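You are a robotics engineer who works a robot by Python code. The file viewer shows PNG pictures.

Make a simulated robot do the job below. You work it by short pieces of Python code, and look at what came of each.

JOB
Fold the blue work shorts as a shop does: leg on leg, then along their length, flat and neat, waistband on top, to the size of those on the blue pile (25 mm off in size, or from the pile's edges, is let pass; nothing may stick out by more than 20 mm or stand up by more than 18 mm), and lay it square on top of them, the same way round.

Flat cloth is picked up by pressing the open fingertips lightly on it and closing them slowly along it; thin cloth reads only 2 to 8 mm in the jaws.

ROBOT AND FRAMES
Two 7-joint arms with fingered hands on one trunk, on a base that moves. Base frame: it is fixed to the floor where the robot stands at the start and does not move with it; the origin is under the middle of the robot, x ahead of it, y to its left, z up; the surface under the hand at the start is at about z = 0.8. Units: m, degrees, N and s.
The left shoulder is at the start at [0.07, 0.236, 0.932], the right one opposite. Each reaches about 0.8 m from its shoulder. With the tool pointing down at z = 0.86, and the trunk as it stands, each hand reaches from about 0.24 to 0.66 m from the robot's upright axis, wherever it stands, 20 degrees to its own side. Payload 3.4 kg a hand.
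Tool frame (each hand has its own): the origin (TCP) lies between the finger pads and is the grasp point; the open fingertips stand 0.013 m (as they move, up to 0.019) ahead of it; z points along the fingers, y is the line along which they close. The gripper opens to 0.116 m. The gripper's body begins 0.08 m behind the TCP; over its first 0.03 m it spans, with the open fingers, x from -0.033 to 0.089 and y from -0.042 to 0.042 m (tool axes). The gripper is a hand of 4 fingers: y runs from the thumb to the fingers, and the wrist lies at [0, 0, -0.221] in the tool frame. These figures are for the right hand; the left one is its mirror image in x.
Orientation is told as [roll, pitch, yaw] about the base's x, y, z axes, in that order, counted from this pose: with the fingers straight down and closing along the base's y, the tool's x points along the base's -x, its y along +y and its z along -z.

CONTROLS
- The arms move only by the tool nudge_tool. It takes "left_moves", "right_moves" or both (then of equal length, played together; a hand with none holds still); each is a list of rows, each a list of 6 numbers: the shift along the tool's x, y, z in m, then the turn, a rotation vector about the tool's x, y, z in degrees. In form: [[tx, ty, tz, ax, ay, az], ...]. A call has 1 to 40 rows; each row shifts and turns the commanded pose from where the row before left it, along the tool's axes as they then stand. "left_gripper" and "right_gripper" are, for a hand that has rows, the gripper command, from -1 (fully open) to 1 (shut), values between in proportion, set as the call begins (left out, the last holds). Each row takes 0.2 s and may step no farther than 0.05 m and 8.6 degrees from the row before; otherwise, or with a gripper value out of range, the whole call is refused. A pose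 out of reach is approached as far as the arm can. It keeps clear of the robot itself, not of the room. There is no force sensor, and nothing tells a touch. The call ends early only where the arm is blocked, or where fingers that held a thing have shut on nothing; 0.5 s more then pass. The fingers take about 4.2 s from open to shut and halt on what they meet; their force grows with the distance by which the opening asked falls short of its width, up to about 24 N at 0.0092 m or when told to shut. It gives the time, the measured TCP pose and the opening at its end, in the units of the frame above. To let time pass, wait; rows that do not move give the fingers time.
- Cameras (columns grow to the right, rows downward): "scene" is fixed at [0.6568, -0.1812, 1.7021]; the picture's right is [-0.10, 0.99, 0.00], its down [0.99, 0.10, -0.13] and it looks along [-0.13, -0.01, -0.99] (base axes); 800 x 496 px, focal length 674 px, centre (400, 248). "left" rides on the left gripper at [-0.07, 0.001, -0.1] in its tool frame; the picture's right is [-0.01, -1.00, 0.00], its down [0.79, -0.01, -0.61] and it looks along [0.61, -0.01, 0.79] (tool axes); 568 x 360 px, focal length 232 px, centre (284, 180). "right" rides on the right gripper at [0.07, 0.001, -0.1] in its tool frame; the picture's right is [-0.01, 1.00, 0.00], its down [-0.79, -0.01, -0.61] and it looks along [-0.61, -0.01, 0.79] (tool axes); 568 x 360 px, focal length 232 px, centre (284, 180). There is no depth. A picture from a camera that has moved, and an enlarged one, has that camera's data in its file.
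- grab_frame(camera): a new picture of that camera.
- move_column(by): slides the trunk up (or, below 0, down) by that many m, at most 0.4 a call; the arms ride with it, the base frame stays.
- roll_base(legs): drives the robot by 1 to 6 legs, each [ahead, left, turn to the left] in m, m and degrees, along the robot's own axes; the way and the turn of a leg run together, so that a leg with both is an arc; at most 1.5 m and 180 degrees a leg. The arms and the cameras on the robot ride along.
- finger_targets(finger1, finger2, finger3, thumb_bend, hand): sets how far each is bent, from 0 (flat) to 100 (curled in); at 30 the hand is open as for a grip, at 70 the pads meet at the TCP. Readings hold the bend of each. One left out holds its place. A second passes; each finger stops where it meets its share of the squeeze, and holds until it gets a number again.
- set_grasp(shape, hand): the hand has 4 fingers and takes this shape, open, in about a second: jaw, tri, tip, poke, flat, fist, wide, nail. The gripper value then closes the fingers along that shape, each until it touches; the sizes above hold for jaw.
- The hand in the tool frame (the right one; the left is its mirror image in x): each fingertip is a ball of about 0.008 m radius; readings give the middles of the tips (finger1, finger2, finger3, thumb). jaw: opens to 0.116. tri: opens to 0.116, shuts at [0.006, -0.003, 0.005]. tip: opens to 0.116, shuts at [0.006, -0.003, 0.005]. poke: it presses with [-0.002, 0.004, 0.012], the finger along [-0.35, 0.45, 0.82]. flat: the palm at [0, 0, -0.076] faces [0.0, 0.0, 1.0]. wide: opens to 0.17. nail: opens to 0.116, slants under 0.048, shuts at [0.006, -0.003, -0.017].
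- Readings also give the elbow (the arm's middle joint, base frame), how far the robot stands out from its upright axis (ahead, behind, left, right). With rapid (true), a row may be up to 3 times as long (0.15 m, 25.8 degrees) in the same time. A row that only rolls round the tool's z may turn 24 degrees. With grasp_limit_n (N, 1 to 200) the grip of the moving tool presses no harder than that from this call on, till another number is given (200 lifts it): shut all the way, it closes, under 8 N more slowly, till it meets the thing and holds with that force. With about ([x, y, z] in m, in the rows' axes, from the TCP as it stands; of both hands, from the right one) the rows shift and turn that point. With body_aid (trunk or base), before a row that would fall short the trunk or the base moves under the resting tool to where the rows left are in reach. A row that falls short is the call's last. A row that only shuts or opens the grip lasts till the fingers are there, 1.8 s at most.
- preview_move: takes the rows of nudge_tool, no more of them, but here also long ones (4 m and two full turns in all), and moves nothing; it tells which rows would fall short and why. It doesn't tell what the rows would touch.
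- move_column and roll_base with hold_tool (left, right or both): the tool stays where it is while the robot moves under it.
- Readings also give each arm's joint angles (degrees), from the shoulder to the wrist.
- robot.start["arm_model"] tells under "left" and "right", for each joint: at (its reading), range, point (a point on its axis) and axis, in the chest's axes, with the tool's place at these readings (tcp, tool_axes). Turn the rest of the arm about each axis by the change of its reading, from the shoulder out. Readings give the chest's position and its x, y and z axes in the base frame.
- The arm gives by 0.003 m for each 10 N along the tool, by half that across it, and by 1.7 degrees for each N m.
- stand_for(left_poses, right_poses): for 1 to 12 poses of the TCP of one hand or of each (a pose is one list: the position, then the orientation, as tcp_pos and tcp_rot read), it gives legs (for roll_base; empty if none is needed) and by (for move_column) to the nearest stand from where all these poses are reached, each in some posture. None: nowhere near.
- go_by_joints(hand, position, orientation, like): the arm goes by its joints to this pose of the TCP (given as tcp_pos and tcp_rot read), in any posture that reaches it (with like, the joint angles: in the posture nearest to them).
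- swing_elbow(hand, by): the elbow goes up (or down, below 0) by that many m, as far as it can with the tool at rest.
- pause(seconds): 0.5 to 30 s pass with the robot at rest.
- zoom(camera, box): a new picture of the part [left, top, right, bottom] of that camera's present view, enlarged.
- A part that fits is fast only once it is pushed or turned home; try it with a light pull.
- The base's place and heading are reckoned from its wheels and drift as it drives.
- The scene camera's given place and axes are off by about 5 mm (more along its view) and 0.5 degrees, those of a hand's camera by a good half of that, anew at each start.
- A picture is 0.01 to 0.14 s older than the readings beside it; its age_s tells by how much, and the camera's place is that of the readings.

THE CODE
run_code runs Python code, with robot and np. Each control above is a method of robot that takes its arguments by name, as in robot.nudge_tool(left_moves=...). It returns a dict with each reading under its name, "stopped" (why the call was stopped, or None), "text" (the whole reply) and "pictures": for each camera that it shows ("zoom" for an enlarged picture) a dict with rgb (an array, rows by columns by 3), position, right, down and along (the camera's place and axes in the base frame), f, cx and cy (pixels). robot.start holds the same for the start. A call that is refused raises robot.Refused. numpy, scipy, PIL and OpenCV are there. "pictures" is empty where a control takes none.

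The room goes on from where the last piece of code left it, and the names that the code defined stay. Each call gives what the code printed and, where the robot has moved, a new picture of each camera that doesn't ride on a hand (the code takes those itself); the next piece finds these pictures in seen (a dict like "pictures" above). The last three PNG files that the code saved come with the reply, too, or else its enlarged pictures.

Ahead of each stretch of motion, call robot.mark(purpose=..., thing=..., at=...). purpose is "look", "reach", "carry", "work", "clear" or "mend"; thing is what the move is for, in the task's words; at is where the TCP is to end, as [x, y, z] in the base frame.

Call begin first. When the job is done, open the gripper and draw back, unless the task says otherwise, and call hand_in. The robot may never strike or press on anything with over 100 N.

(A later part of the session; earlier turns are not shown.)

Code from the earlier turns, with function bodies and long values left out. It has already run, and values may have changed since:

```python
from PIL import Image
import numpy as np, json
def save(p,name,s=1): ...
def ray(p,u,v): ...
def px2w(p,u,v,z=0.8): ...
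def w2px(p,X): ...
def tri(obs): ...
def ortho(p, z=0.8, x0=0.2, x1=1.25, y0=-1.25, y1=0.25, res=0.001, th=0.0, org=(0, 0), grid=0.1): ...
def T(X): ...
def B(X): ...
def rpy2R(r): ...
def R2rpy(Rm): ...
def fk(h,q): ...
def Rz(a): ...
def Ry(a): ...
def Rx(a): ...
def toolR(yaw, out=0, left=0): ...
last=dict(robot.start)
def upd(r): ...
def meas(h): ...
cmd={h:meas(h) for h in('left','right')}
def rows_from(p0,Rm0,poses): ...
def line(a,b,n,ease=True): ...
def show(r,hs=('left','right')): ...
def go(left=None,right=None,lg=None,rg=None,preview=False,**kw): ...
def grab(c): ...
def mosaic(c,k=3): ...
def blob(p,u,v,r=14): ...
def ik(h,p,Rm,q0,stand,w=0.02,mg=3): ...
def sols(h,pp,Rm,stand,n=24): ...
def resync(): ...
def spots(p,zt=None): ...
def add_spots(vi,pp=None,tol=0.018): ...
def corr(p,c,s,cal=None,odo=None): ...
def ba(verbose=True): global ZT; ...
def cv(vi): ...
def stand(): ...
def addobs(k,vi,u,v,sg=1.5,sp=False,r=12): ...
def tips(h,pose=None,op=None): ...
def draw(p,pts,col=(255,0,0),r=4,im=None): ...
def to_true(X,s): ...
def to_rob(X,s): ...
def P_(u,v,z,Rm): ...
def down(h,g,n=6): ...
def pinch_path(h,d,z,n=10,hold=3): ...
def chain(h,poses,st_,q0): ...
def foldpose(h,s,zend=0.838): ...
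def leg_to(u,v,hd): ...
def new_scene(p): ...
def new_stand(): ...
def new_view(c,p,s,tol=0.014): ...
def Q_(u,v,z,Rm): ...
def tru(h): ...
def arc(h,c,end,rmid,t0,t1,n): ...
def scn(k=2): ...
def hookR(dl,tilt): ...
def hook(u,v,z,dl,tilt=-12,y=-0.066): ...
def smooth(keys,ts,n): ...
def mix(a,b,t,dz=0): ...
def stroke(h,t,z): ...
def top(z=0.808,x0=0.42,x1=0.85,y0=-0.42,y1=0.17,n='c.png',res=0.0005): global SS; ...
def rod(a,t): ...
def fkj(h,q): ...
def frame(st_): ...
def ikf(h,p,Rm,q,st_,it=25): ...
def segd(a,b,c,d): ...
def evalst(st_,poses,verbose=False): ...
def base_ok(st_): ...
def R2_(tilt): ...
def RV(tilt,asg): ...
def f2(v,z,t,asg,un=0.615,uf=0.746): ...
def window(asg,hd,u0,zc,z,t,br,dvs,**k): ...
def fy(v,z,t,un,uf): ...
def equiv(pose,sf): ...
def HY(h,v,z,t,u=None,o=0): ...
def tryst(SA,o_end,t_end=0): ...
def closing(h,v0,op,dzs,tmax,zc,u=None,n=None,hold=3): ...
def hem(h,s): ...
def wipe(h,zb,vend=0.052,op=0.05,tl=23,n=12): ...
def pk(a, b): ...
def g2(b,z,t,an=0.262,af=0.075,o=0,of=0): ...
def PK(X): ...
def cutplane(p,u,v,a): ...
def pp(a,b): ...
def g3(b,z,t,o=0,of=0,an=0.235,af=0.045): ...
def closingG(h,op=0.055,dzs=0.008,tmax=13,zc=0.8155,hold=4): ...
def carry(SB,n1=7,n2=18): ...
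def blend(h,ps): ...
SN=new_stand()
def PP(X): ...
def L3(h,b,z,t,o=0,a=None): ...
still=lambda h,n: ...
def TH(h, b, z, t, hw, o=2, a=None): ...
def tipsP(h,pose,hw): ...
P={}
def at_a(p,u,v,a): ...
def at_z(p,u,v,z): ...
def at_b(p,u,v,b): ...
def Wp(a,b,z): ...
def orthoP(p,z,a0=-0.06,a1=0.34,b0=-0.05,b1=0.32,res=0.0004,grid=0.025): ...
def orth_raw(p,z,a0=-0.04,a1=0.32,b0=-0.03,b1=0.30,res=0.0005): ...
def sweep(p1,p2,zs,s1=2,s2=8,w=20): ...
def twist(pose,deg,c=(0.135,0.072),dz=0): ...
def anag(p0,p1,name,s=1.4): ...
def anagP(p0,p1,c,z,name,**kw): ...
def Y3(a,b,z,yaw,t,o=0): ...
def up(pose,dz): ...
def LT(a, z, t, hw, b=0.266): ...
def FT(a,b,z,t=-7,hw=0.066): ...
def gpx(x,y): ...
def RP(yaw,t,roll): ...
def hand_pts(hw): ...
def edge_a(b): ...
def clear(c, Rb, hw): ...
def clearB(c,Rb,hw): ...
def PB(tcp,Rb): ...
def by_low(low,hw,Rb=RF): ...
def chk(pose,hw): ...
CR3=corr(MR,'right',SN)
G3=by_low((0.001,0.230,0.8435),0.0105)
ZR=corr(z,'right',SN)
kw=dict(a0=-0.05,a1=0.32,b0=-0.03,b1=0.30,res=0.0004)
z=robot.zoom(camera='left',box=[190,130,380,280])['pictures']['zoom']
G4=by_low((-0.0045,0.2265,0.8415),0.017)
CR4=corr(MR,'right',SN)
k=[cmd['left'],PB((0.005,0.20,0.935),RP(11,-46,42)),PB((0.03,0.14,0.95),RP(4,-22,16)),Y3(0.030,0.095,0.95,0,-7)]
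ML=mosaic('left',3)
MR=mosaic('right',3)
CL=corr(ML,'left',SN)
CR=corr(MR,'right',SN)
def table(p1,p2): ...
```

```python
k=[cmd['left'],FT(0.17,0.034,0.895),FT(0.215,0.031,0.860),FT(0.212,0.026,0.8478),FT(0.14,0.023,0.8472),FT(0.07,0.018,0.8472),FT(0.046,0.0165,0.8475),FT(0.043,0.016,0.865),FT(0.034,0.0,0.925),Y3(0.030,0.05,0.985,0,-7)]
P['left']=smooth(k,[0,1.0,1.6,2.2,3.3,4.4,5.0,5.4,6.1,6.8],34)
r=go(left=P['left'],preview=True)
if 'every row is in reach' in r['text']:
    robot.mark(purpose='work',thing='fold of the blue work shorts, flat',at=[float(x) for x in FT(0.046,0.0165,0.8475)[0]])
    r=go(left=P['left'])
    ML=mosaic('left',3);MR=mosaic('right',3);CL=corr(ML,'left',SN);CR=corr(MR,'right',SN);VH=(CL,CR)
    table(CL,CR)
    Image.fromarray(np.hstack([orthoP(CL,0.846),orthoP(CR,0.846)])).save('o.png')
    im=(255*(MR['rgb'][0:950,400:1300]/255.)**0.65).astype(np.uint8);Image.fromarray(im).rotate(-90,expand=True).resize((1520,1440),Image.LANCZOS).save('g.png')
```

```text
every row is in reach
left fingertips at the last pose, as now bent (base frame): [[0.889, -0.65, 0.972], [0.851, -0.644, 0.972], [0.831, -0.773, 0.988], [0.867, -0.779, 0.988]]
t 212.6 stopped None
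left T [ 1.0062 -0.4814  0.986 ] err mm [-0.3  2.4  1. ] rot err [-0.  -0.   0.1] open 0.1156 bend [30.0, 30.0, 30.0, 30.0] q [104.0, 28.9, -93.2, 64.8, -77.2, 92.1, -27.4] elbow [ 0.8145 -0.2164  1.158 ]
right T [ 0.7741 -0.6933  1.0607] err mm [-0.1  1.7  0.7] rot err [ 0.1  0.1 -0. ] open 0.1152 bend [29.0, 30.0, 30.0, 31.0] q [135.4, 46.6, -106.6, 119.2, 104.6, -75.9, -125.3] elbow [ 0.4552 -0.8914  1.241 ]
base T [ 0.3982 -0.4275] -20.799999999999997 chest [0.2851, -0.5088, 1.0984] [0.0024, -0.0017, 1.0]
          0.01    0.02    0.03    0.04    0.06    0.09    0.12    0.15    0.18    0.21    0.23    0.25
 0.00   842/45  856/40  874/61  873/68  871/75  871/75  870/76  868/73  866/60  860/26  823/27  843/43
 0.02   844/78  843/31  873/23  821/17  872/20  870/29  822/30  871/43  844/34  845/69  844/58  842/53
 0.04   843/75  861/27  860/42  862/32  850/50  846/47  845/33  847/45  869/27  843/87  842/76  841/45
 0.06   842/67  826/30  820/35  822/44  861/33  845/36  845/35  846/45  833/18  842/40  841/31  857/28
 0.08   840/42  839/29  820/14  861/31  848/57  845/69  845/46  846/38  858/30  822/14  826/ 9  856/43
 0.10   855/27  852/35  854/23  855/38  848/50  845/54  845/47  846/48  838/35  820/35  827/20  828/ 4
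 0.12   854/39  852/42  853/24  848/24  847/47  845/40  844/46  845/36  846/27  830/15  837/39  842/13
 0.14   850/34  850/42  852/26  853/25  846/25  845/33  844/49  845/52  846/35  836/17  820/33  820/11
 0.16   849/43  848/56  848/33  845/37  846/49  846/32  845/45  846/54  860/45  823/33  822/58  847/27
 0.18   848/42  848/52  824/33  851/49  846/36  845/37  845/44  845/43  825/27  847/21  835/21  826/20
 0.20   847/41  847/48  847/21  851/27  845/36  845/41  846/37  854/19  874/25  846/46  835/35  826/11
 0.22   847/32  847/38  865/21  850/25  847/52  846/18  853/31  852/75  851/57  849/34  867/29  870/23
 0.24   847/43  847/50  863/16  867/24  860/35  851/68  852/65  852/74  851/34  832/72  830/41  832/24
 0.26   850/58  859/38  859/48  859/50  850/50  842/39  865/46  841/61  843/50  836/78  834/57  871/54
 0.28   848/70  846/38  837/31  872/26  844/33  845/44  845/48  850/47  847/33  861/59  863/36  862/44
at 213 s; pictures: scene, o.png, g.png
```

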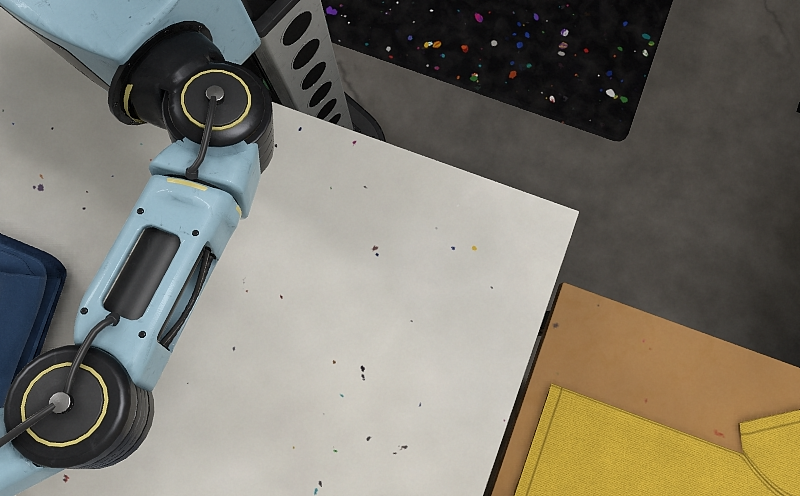

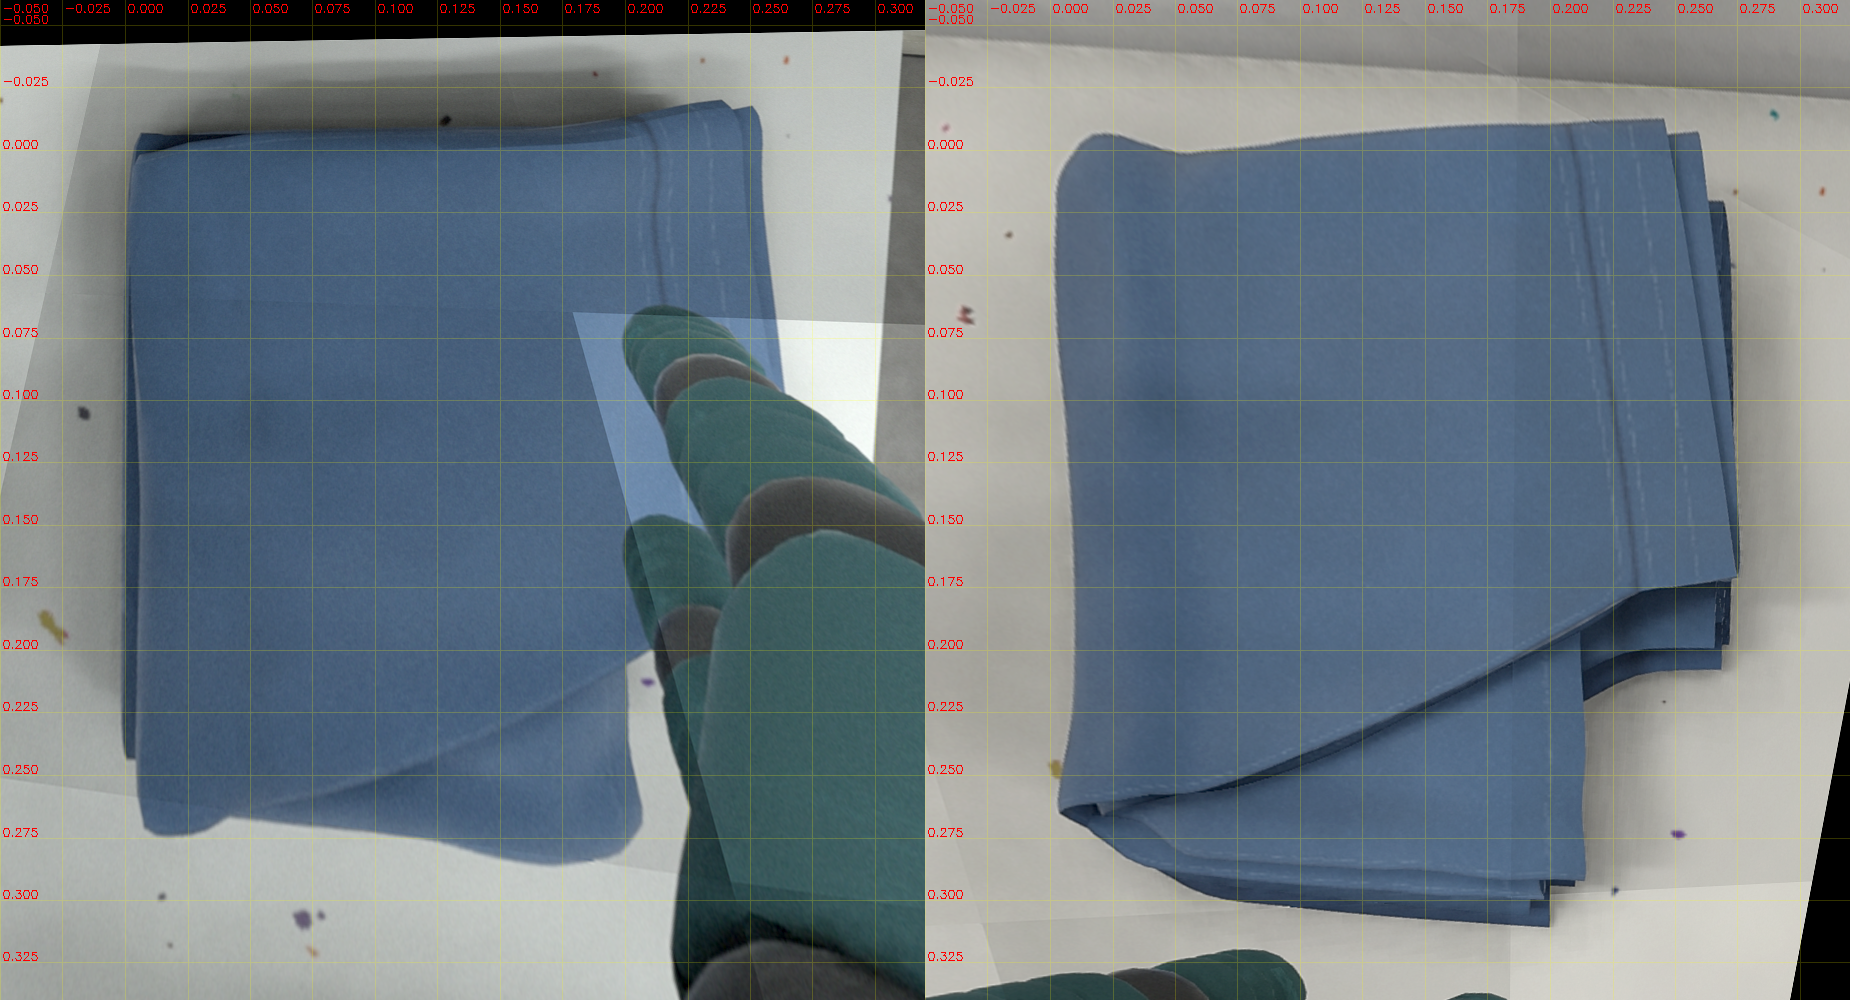

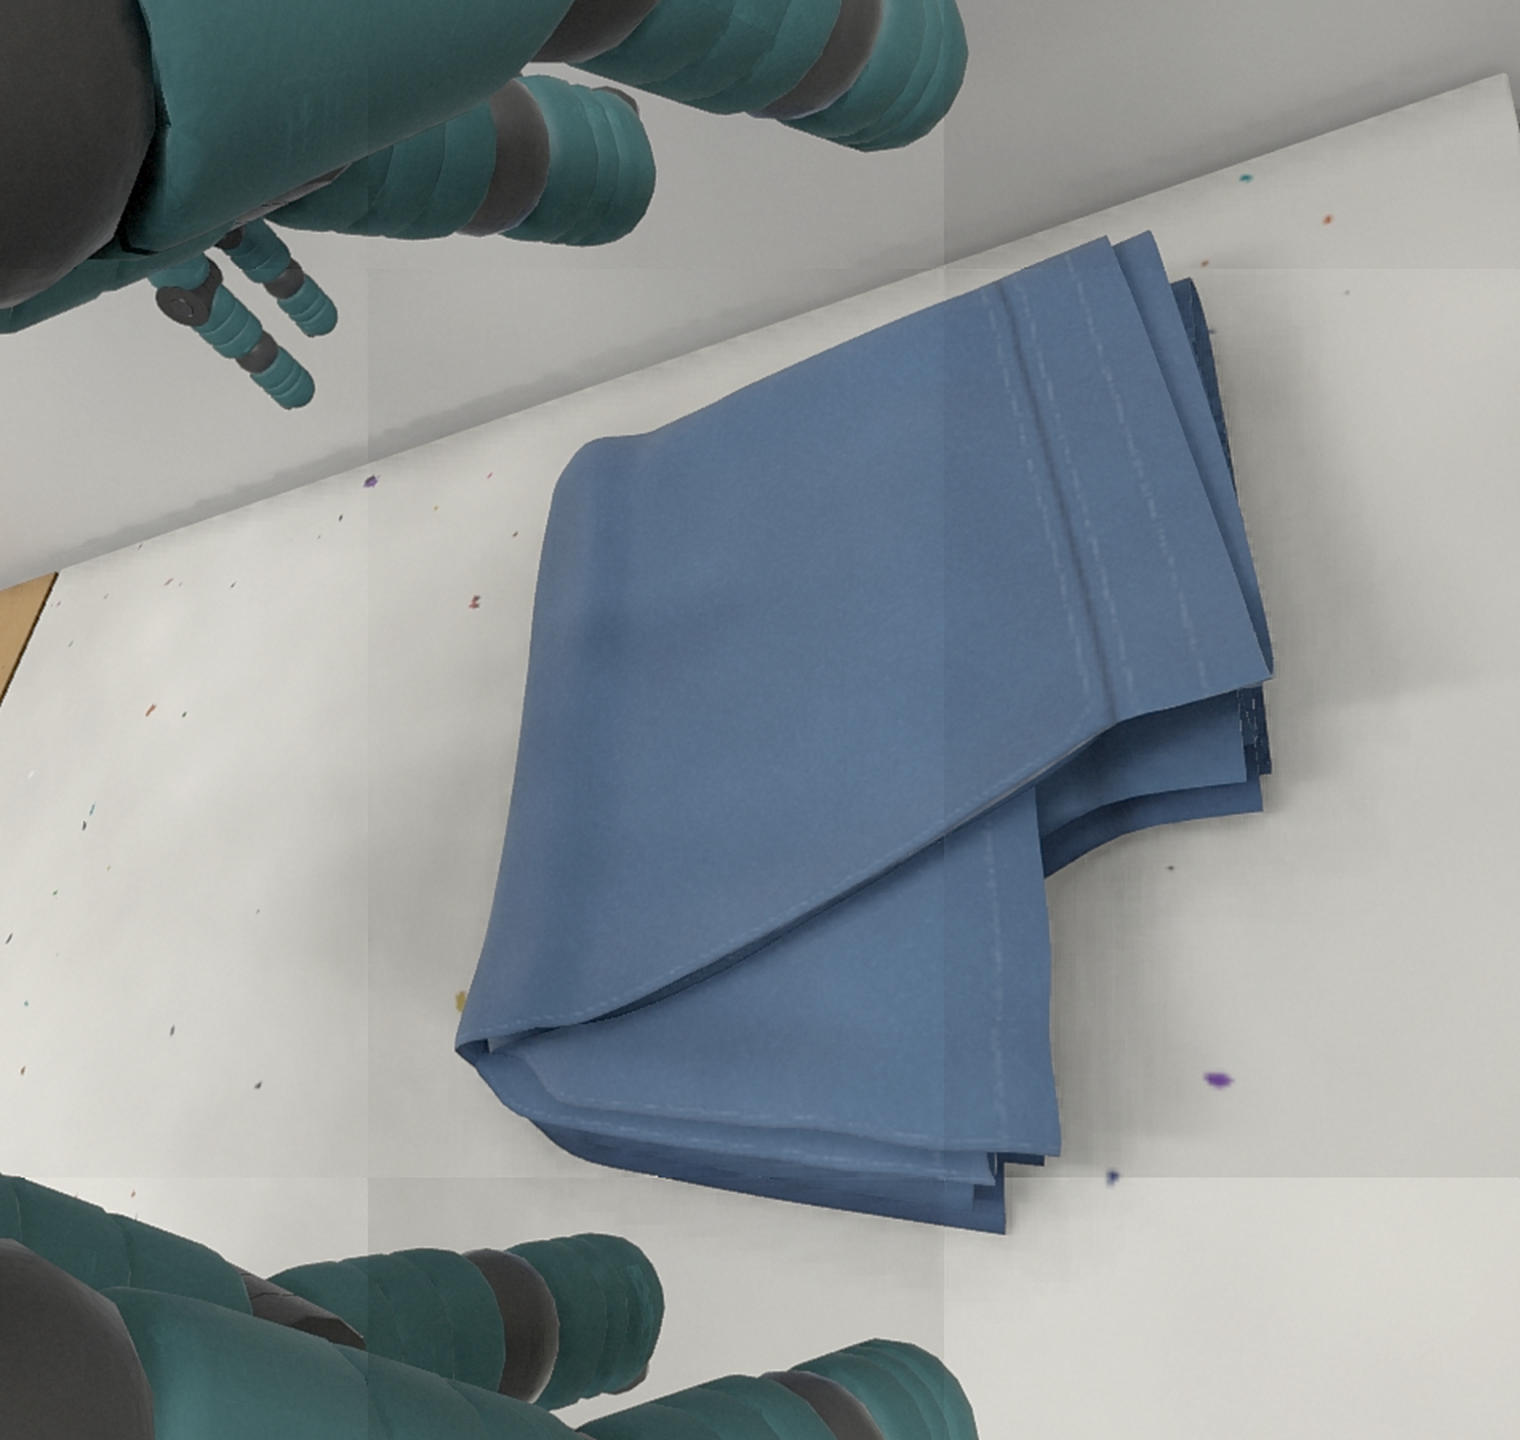

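```python
H,C=sweep(VH[0],VH[1],np.arange(0.825,0.875,0.001),s1=1.5,s2=4,w=22)
bs=[0.015,0.025,0.035,0.05,0.08,0.12,0.16,0.19,0.22,0.24]
print('      ',' '.join('%7.3f'%b for b in bs))
for a in np.arange(0.02,0.29,0.02):
    print('%5.2f '%a,' '.join('%4.0f/%2.0f'%(H[int((a+0.04)/0.0005),int((b+0.03)/0.0005)]*1000,C[int((a+0.04)/0.0005),int((b+0.03)/0.0005)]*99) for b in bs))
def g2(x,y): return (400+y/1.6,950-x/1.6)
def lo(a,b): return w2px(VH[0],Wp(a,b,0.846))
for n,(l,r_) in dict(far_outer=(lo(-0.0195,0.2395),g2(1107,236)),far_inner=(lo(-0.017,0.252),g2(1150,231)),far_seam=(lo(-0.013,0.205),g2(1000,282)),fold_near=(lo(0.271,0.008),g2(456,1048)),hem=(lo(0.268,0.2065),g2(1060,1156))).items():
    X,e=tri([(VH[0],*l),(VH[1],*r_)]);print(n,PP(X),e)
for n,(x,y,z) in dict(near_wb=(1272,678,0.846),hem_low=(994,1185,0.832),pile_wb_far=(1192,279,0.821),pile_wb_near=(1246,782,0.819),pile_wb_near2=(1271,773,0.803),pile_hem=(1006,1233,0.803),pile_hem_top=(974,1213,0.819)).items():
    print(n,at_z(VH[1],*g2(x,y),z))
print('pile fold far',at_z(VH[0],*lo(-0.0065,0.006),0.825))
im=(255*(VH[0]['rgb'][60:860,400:1400]/255.)**0.7).astype(np.uint8);Image.fromarray(im).resize((1500,1200),Image.LANCZOS).save('l.png')
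```

```text
0.015   0.025   0.035   0.050   0.080   0.120   0.160   0.190   0.220   0.240
 0.02   844/41  845/14  870/ 7  850/11  870/11  856/12  849/27  844/19  844/28  843/29
 0.04   844/56  843/13  865/ 8  850/19  846/25  845/23  847/22  843/33  842/63  841/51
 0.06   843/42  843/12  852/14  852/14  845/26  845/35  846/21  844/14  842/36  841/34
 0.08   841/36  850/17  851/14  851/14  845/33  845/33  846/19  859/16  841/ 6  865/ 9
 0.10   849/37  849/33  849/15  852/16  845/29  845/29  846/25  838/ 9  855/ 4  835/ 5
 0.12   849/44  849/36  848/22  848/16  845/29  844/27  846/28  846/14  835/24  835/15
 0.14   848/45  848/41  848/23  848/15  845/19  845/34  846/33  859/15  835/ 8  852/11
 0.16   847/44  847/40  848/22  846/17  846/27  845/34  846/34  860/18  858/11  858/10
 0.18   846/45  846/39  846/20  827/19  845/25  845/32  846/24  873/11  846/14  874/ 6
 0.20   845/45  845/36  847/14  851/14  845/28  845/19  851/35  874/11  848/14  831/ 9
 0.22   845/41  845/32  846/15  847/21  846/20  852/42  852/55  851/19  866/20  871/ 8
 0.24   846/28  846/18  850/15  850/29  851/44  852/49  852/41  833/14  833/24  831/12
 0.26   849/42  849/34  849/34  850/42  874/22  851/17  846/10  834/13  837/24  834/17
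 0.28   849/36  849/26  849/22  833/28  834/36  835/33  839/26  845/16  837/23  865/15
far_outer [-0.0189  0.2445  0.84  ] [array([ 0., -0.]), array([0., 0.])]
far_inner [-0.016   0.2585  0.8382] [array([-1.4,  0.6]), array([-0.7, -0.4])]
far_seam [-0.0127  0.207   0.8432] [array([ 0., -0.]), array([0., 0.])]
fold_near [0.2651 0.0085 0.8506] [array([-0.1,  0.1]), array([-0. , -0.1])]
hem [0.2882 0.2133 0.8326] [array([-5.4,  3.6]), array([-5.1, -7.9])]
near_wb [0.1706 0.2748 0.846 ]
hem_low [0.2982 0.1925 0.832 ]
pile_wb_far [-0.0043  0.2675  0.821 ]
pile_wb_near [0.1876 0.2626 0.819 ]
pile_wb_near2 [0.1788 0.2678 0.803 ]
pile_hem [0.3079 0.1859 0.803 ]
pile_hem_top [0.3044 0.1824 0.819 ]
pile fold far [-0.0034  0.0034  0.825 ]
at 213 s; pictures: l.png
```

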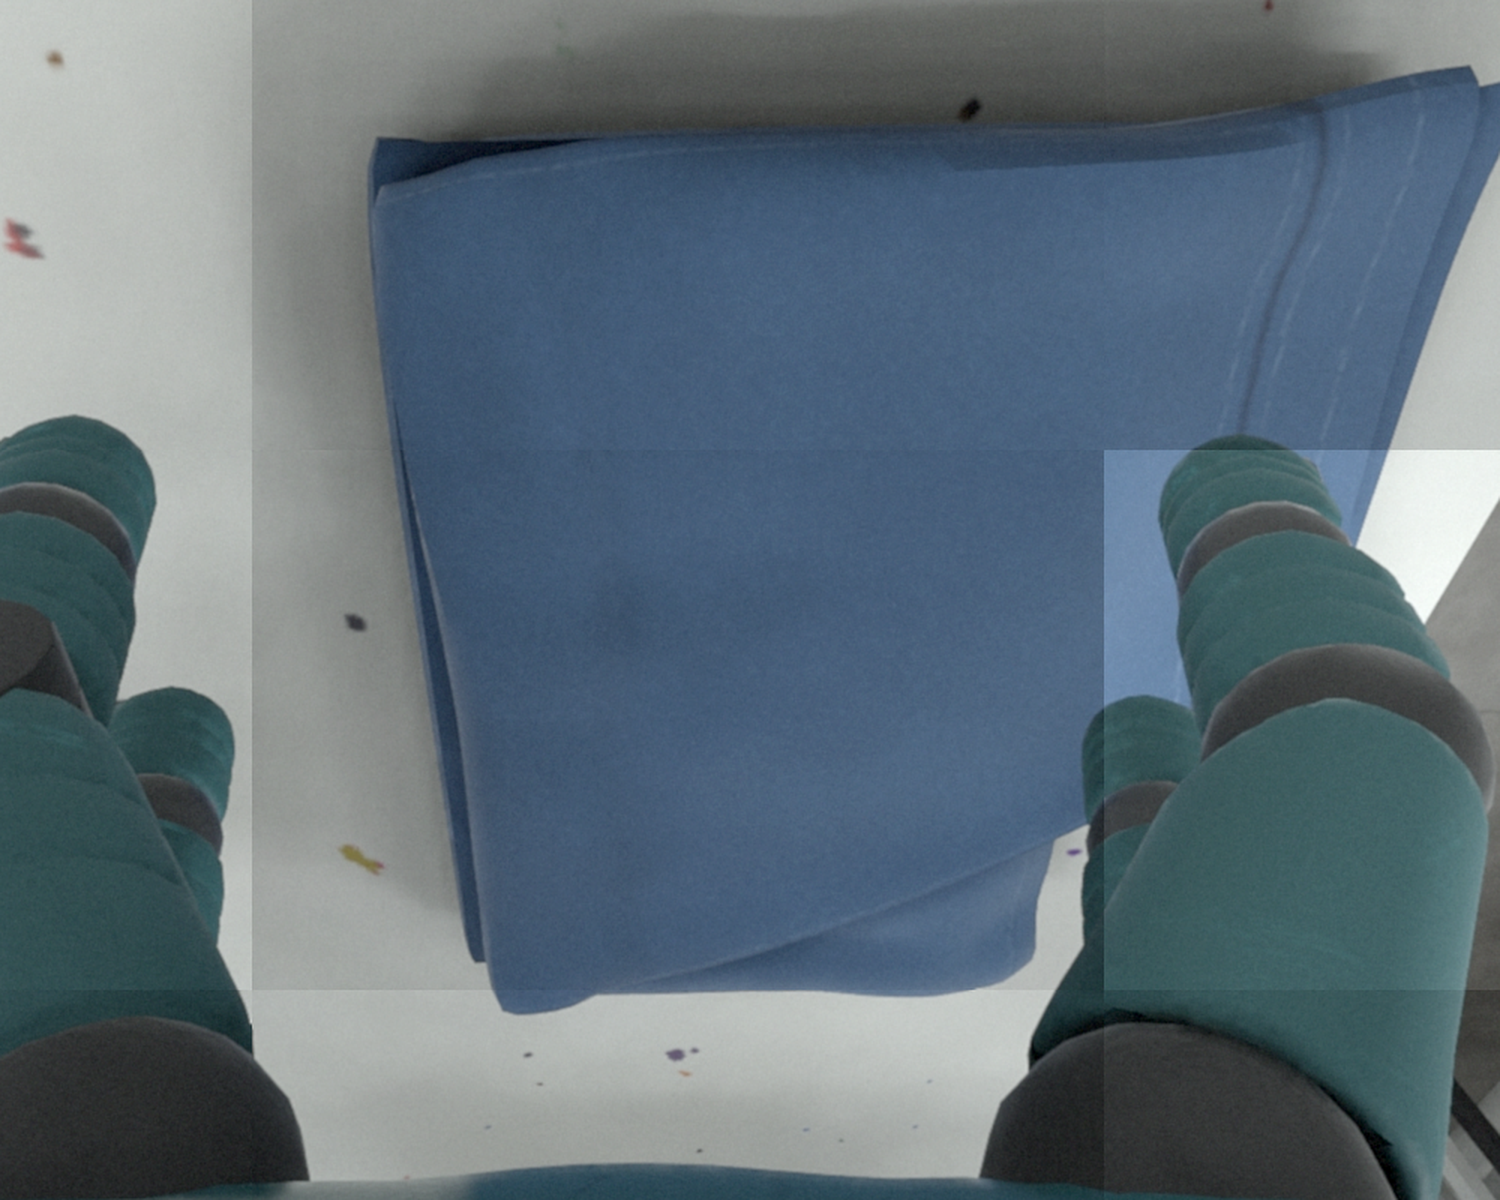

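```python
P['left']=smooth([cmd['left'],Y3(0.06,0.0,1.02,0,-7),Y3(0.12,-0.11,1.04,0,-7)],[0,0.7,1.6],8)
r=go(left=P['left'],preview=True)
if 'every row is in reach' in r['text']:
    robot.mark(purpose='clear',thing='blue work shorts on the pile',at=[float(x) for x in P['left'][-1][0]])
    r=go(left=P['left'])
MR=mosaic('right',2);CR=corr(MR,'right',SN)
Image.fromarray(np.hstack([orthoP(VH[1],0.846,res=0.0005),orthoP(CR,0.846,res=0.0005)])).save('o.png')
```

```text
every row is in reach
left fingertips at the last pose, as now bent (base frame): [[0.824, -0.477, 1.027], [0.787, -0.471, 1.028], [0.766, -0.601, 1.043], [0.803, -0.607, 1.043]]
t 214.7 stopped None
left T [ 0.9019 -0.33    1.0401] err mm [-0.8  2.3  0.1] rot err [-0.1 -0.   0.1] open 0.1156 bend [30.0, 30.0, 30.0, 30.0] q [114.7, 64.9, -89.8, 106.2, -70.7, 101.6, -19.1] elbow [ 0.7516 -0.0548  1.157 ]
right T [ 0.7746 -0.693   1.0605] err mm [0.4 2.  0.5] rot err [ 0.1  0.1 -0. ] open 0.1152 bend [29.0, 30.0, 30.0, 31.0] q [135.3, 46.5, -106.6, 118.9, 104.7, -75.9, -125.5] elbow [ 0.4552 -0.8914  1.24  ]
base T [ 0.3982 -0.4275] -20.799999999999997 chest [0.2849, -0.5081, 1.0976] [0.0022, -0.0011, 1.0]
at 215 s; pictures: scene, o.png
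```

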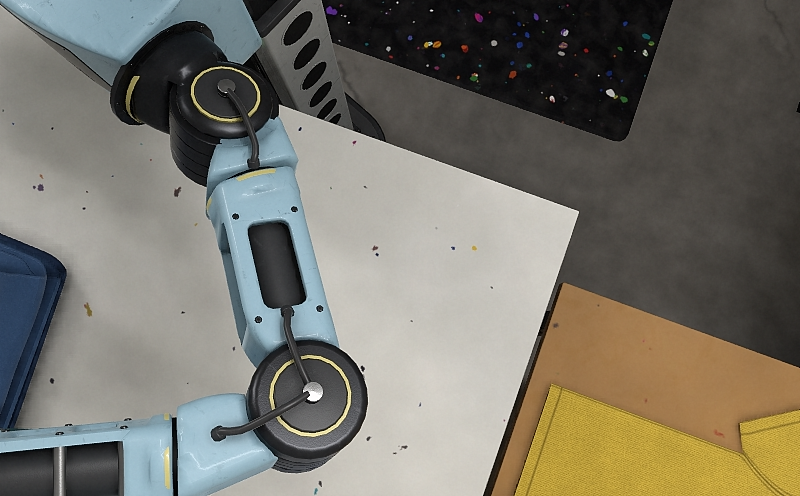

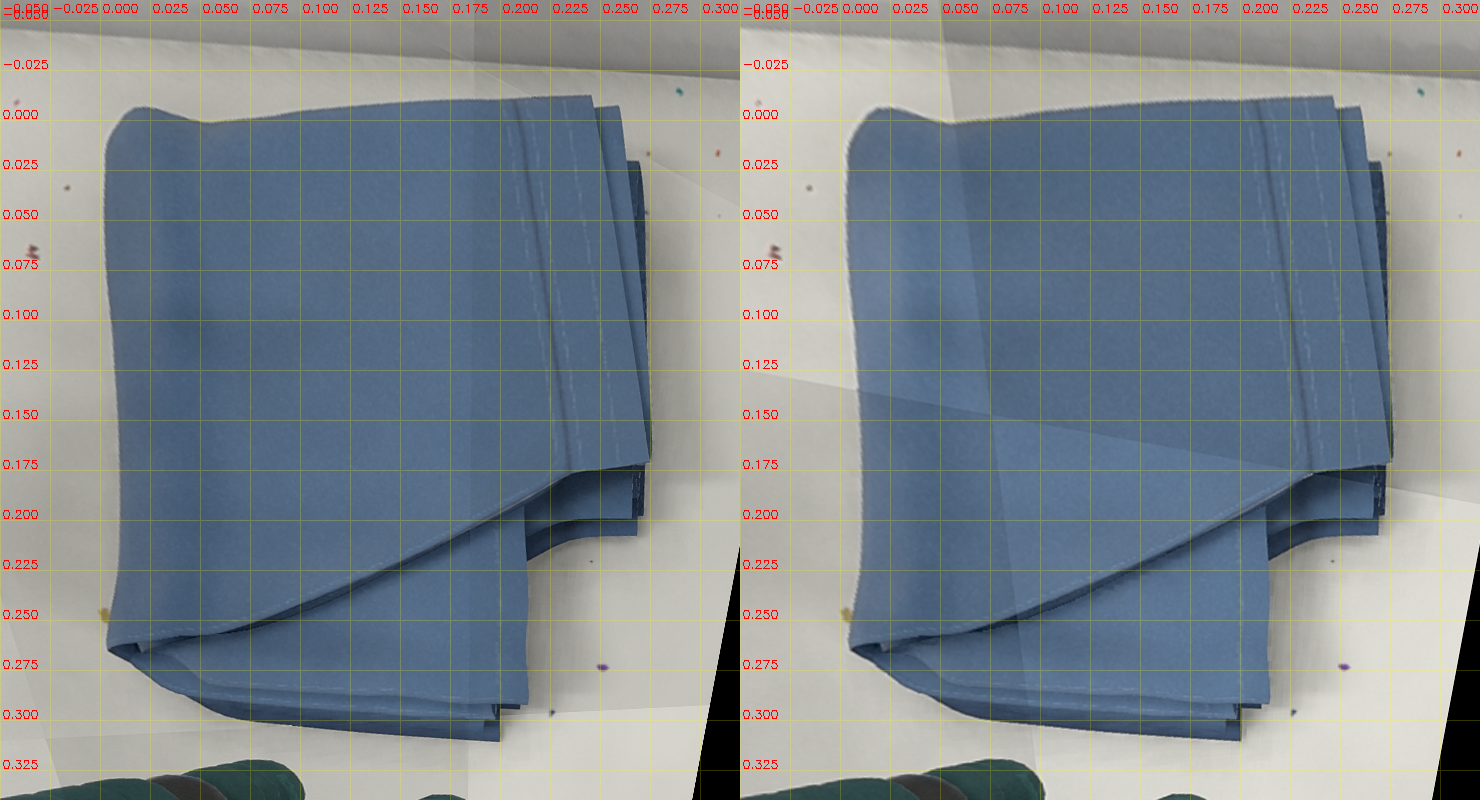

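Request:
hand_in()

```text
Handed in.
```

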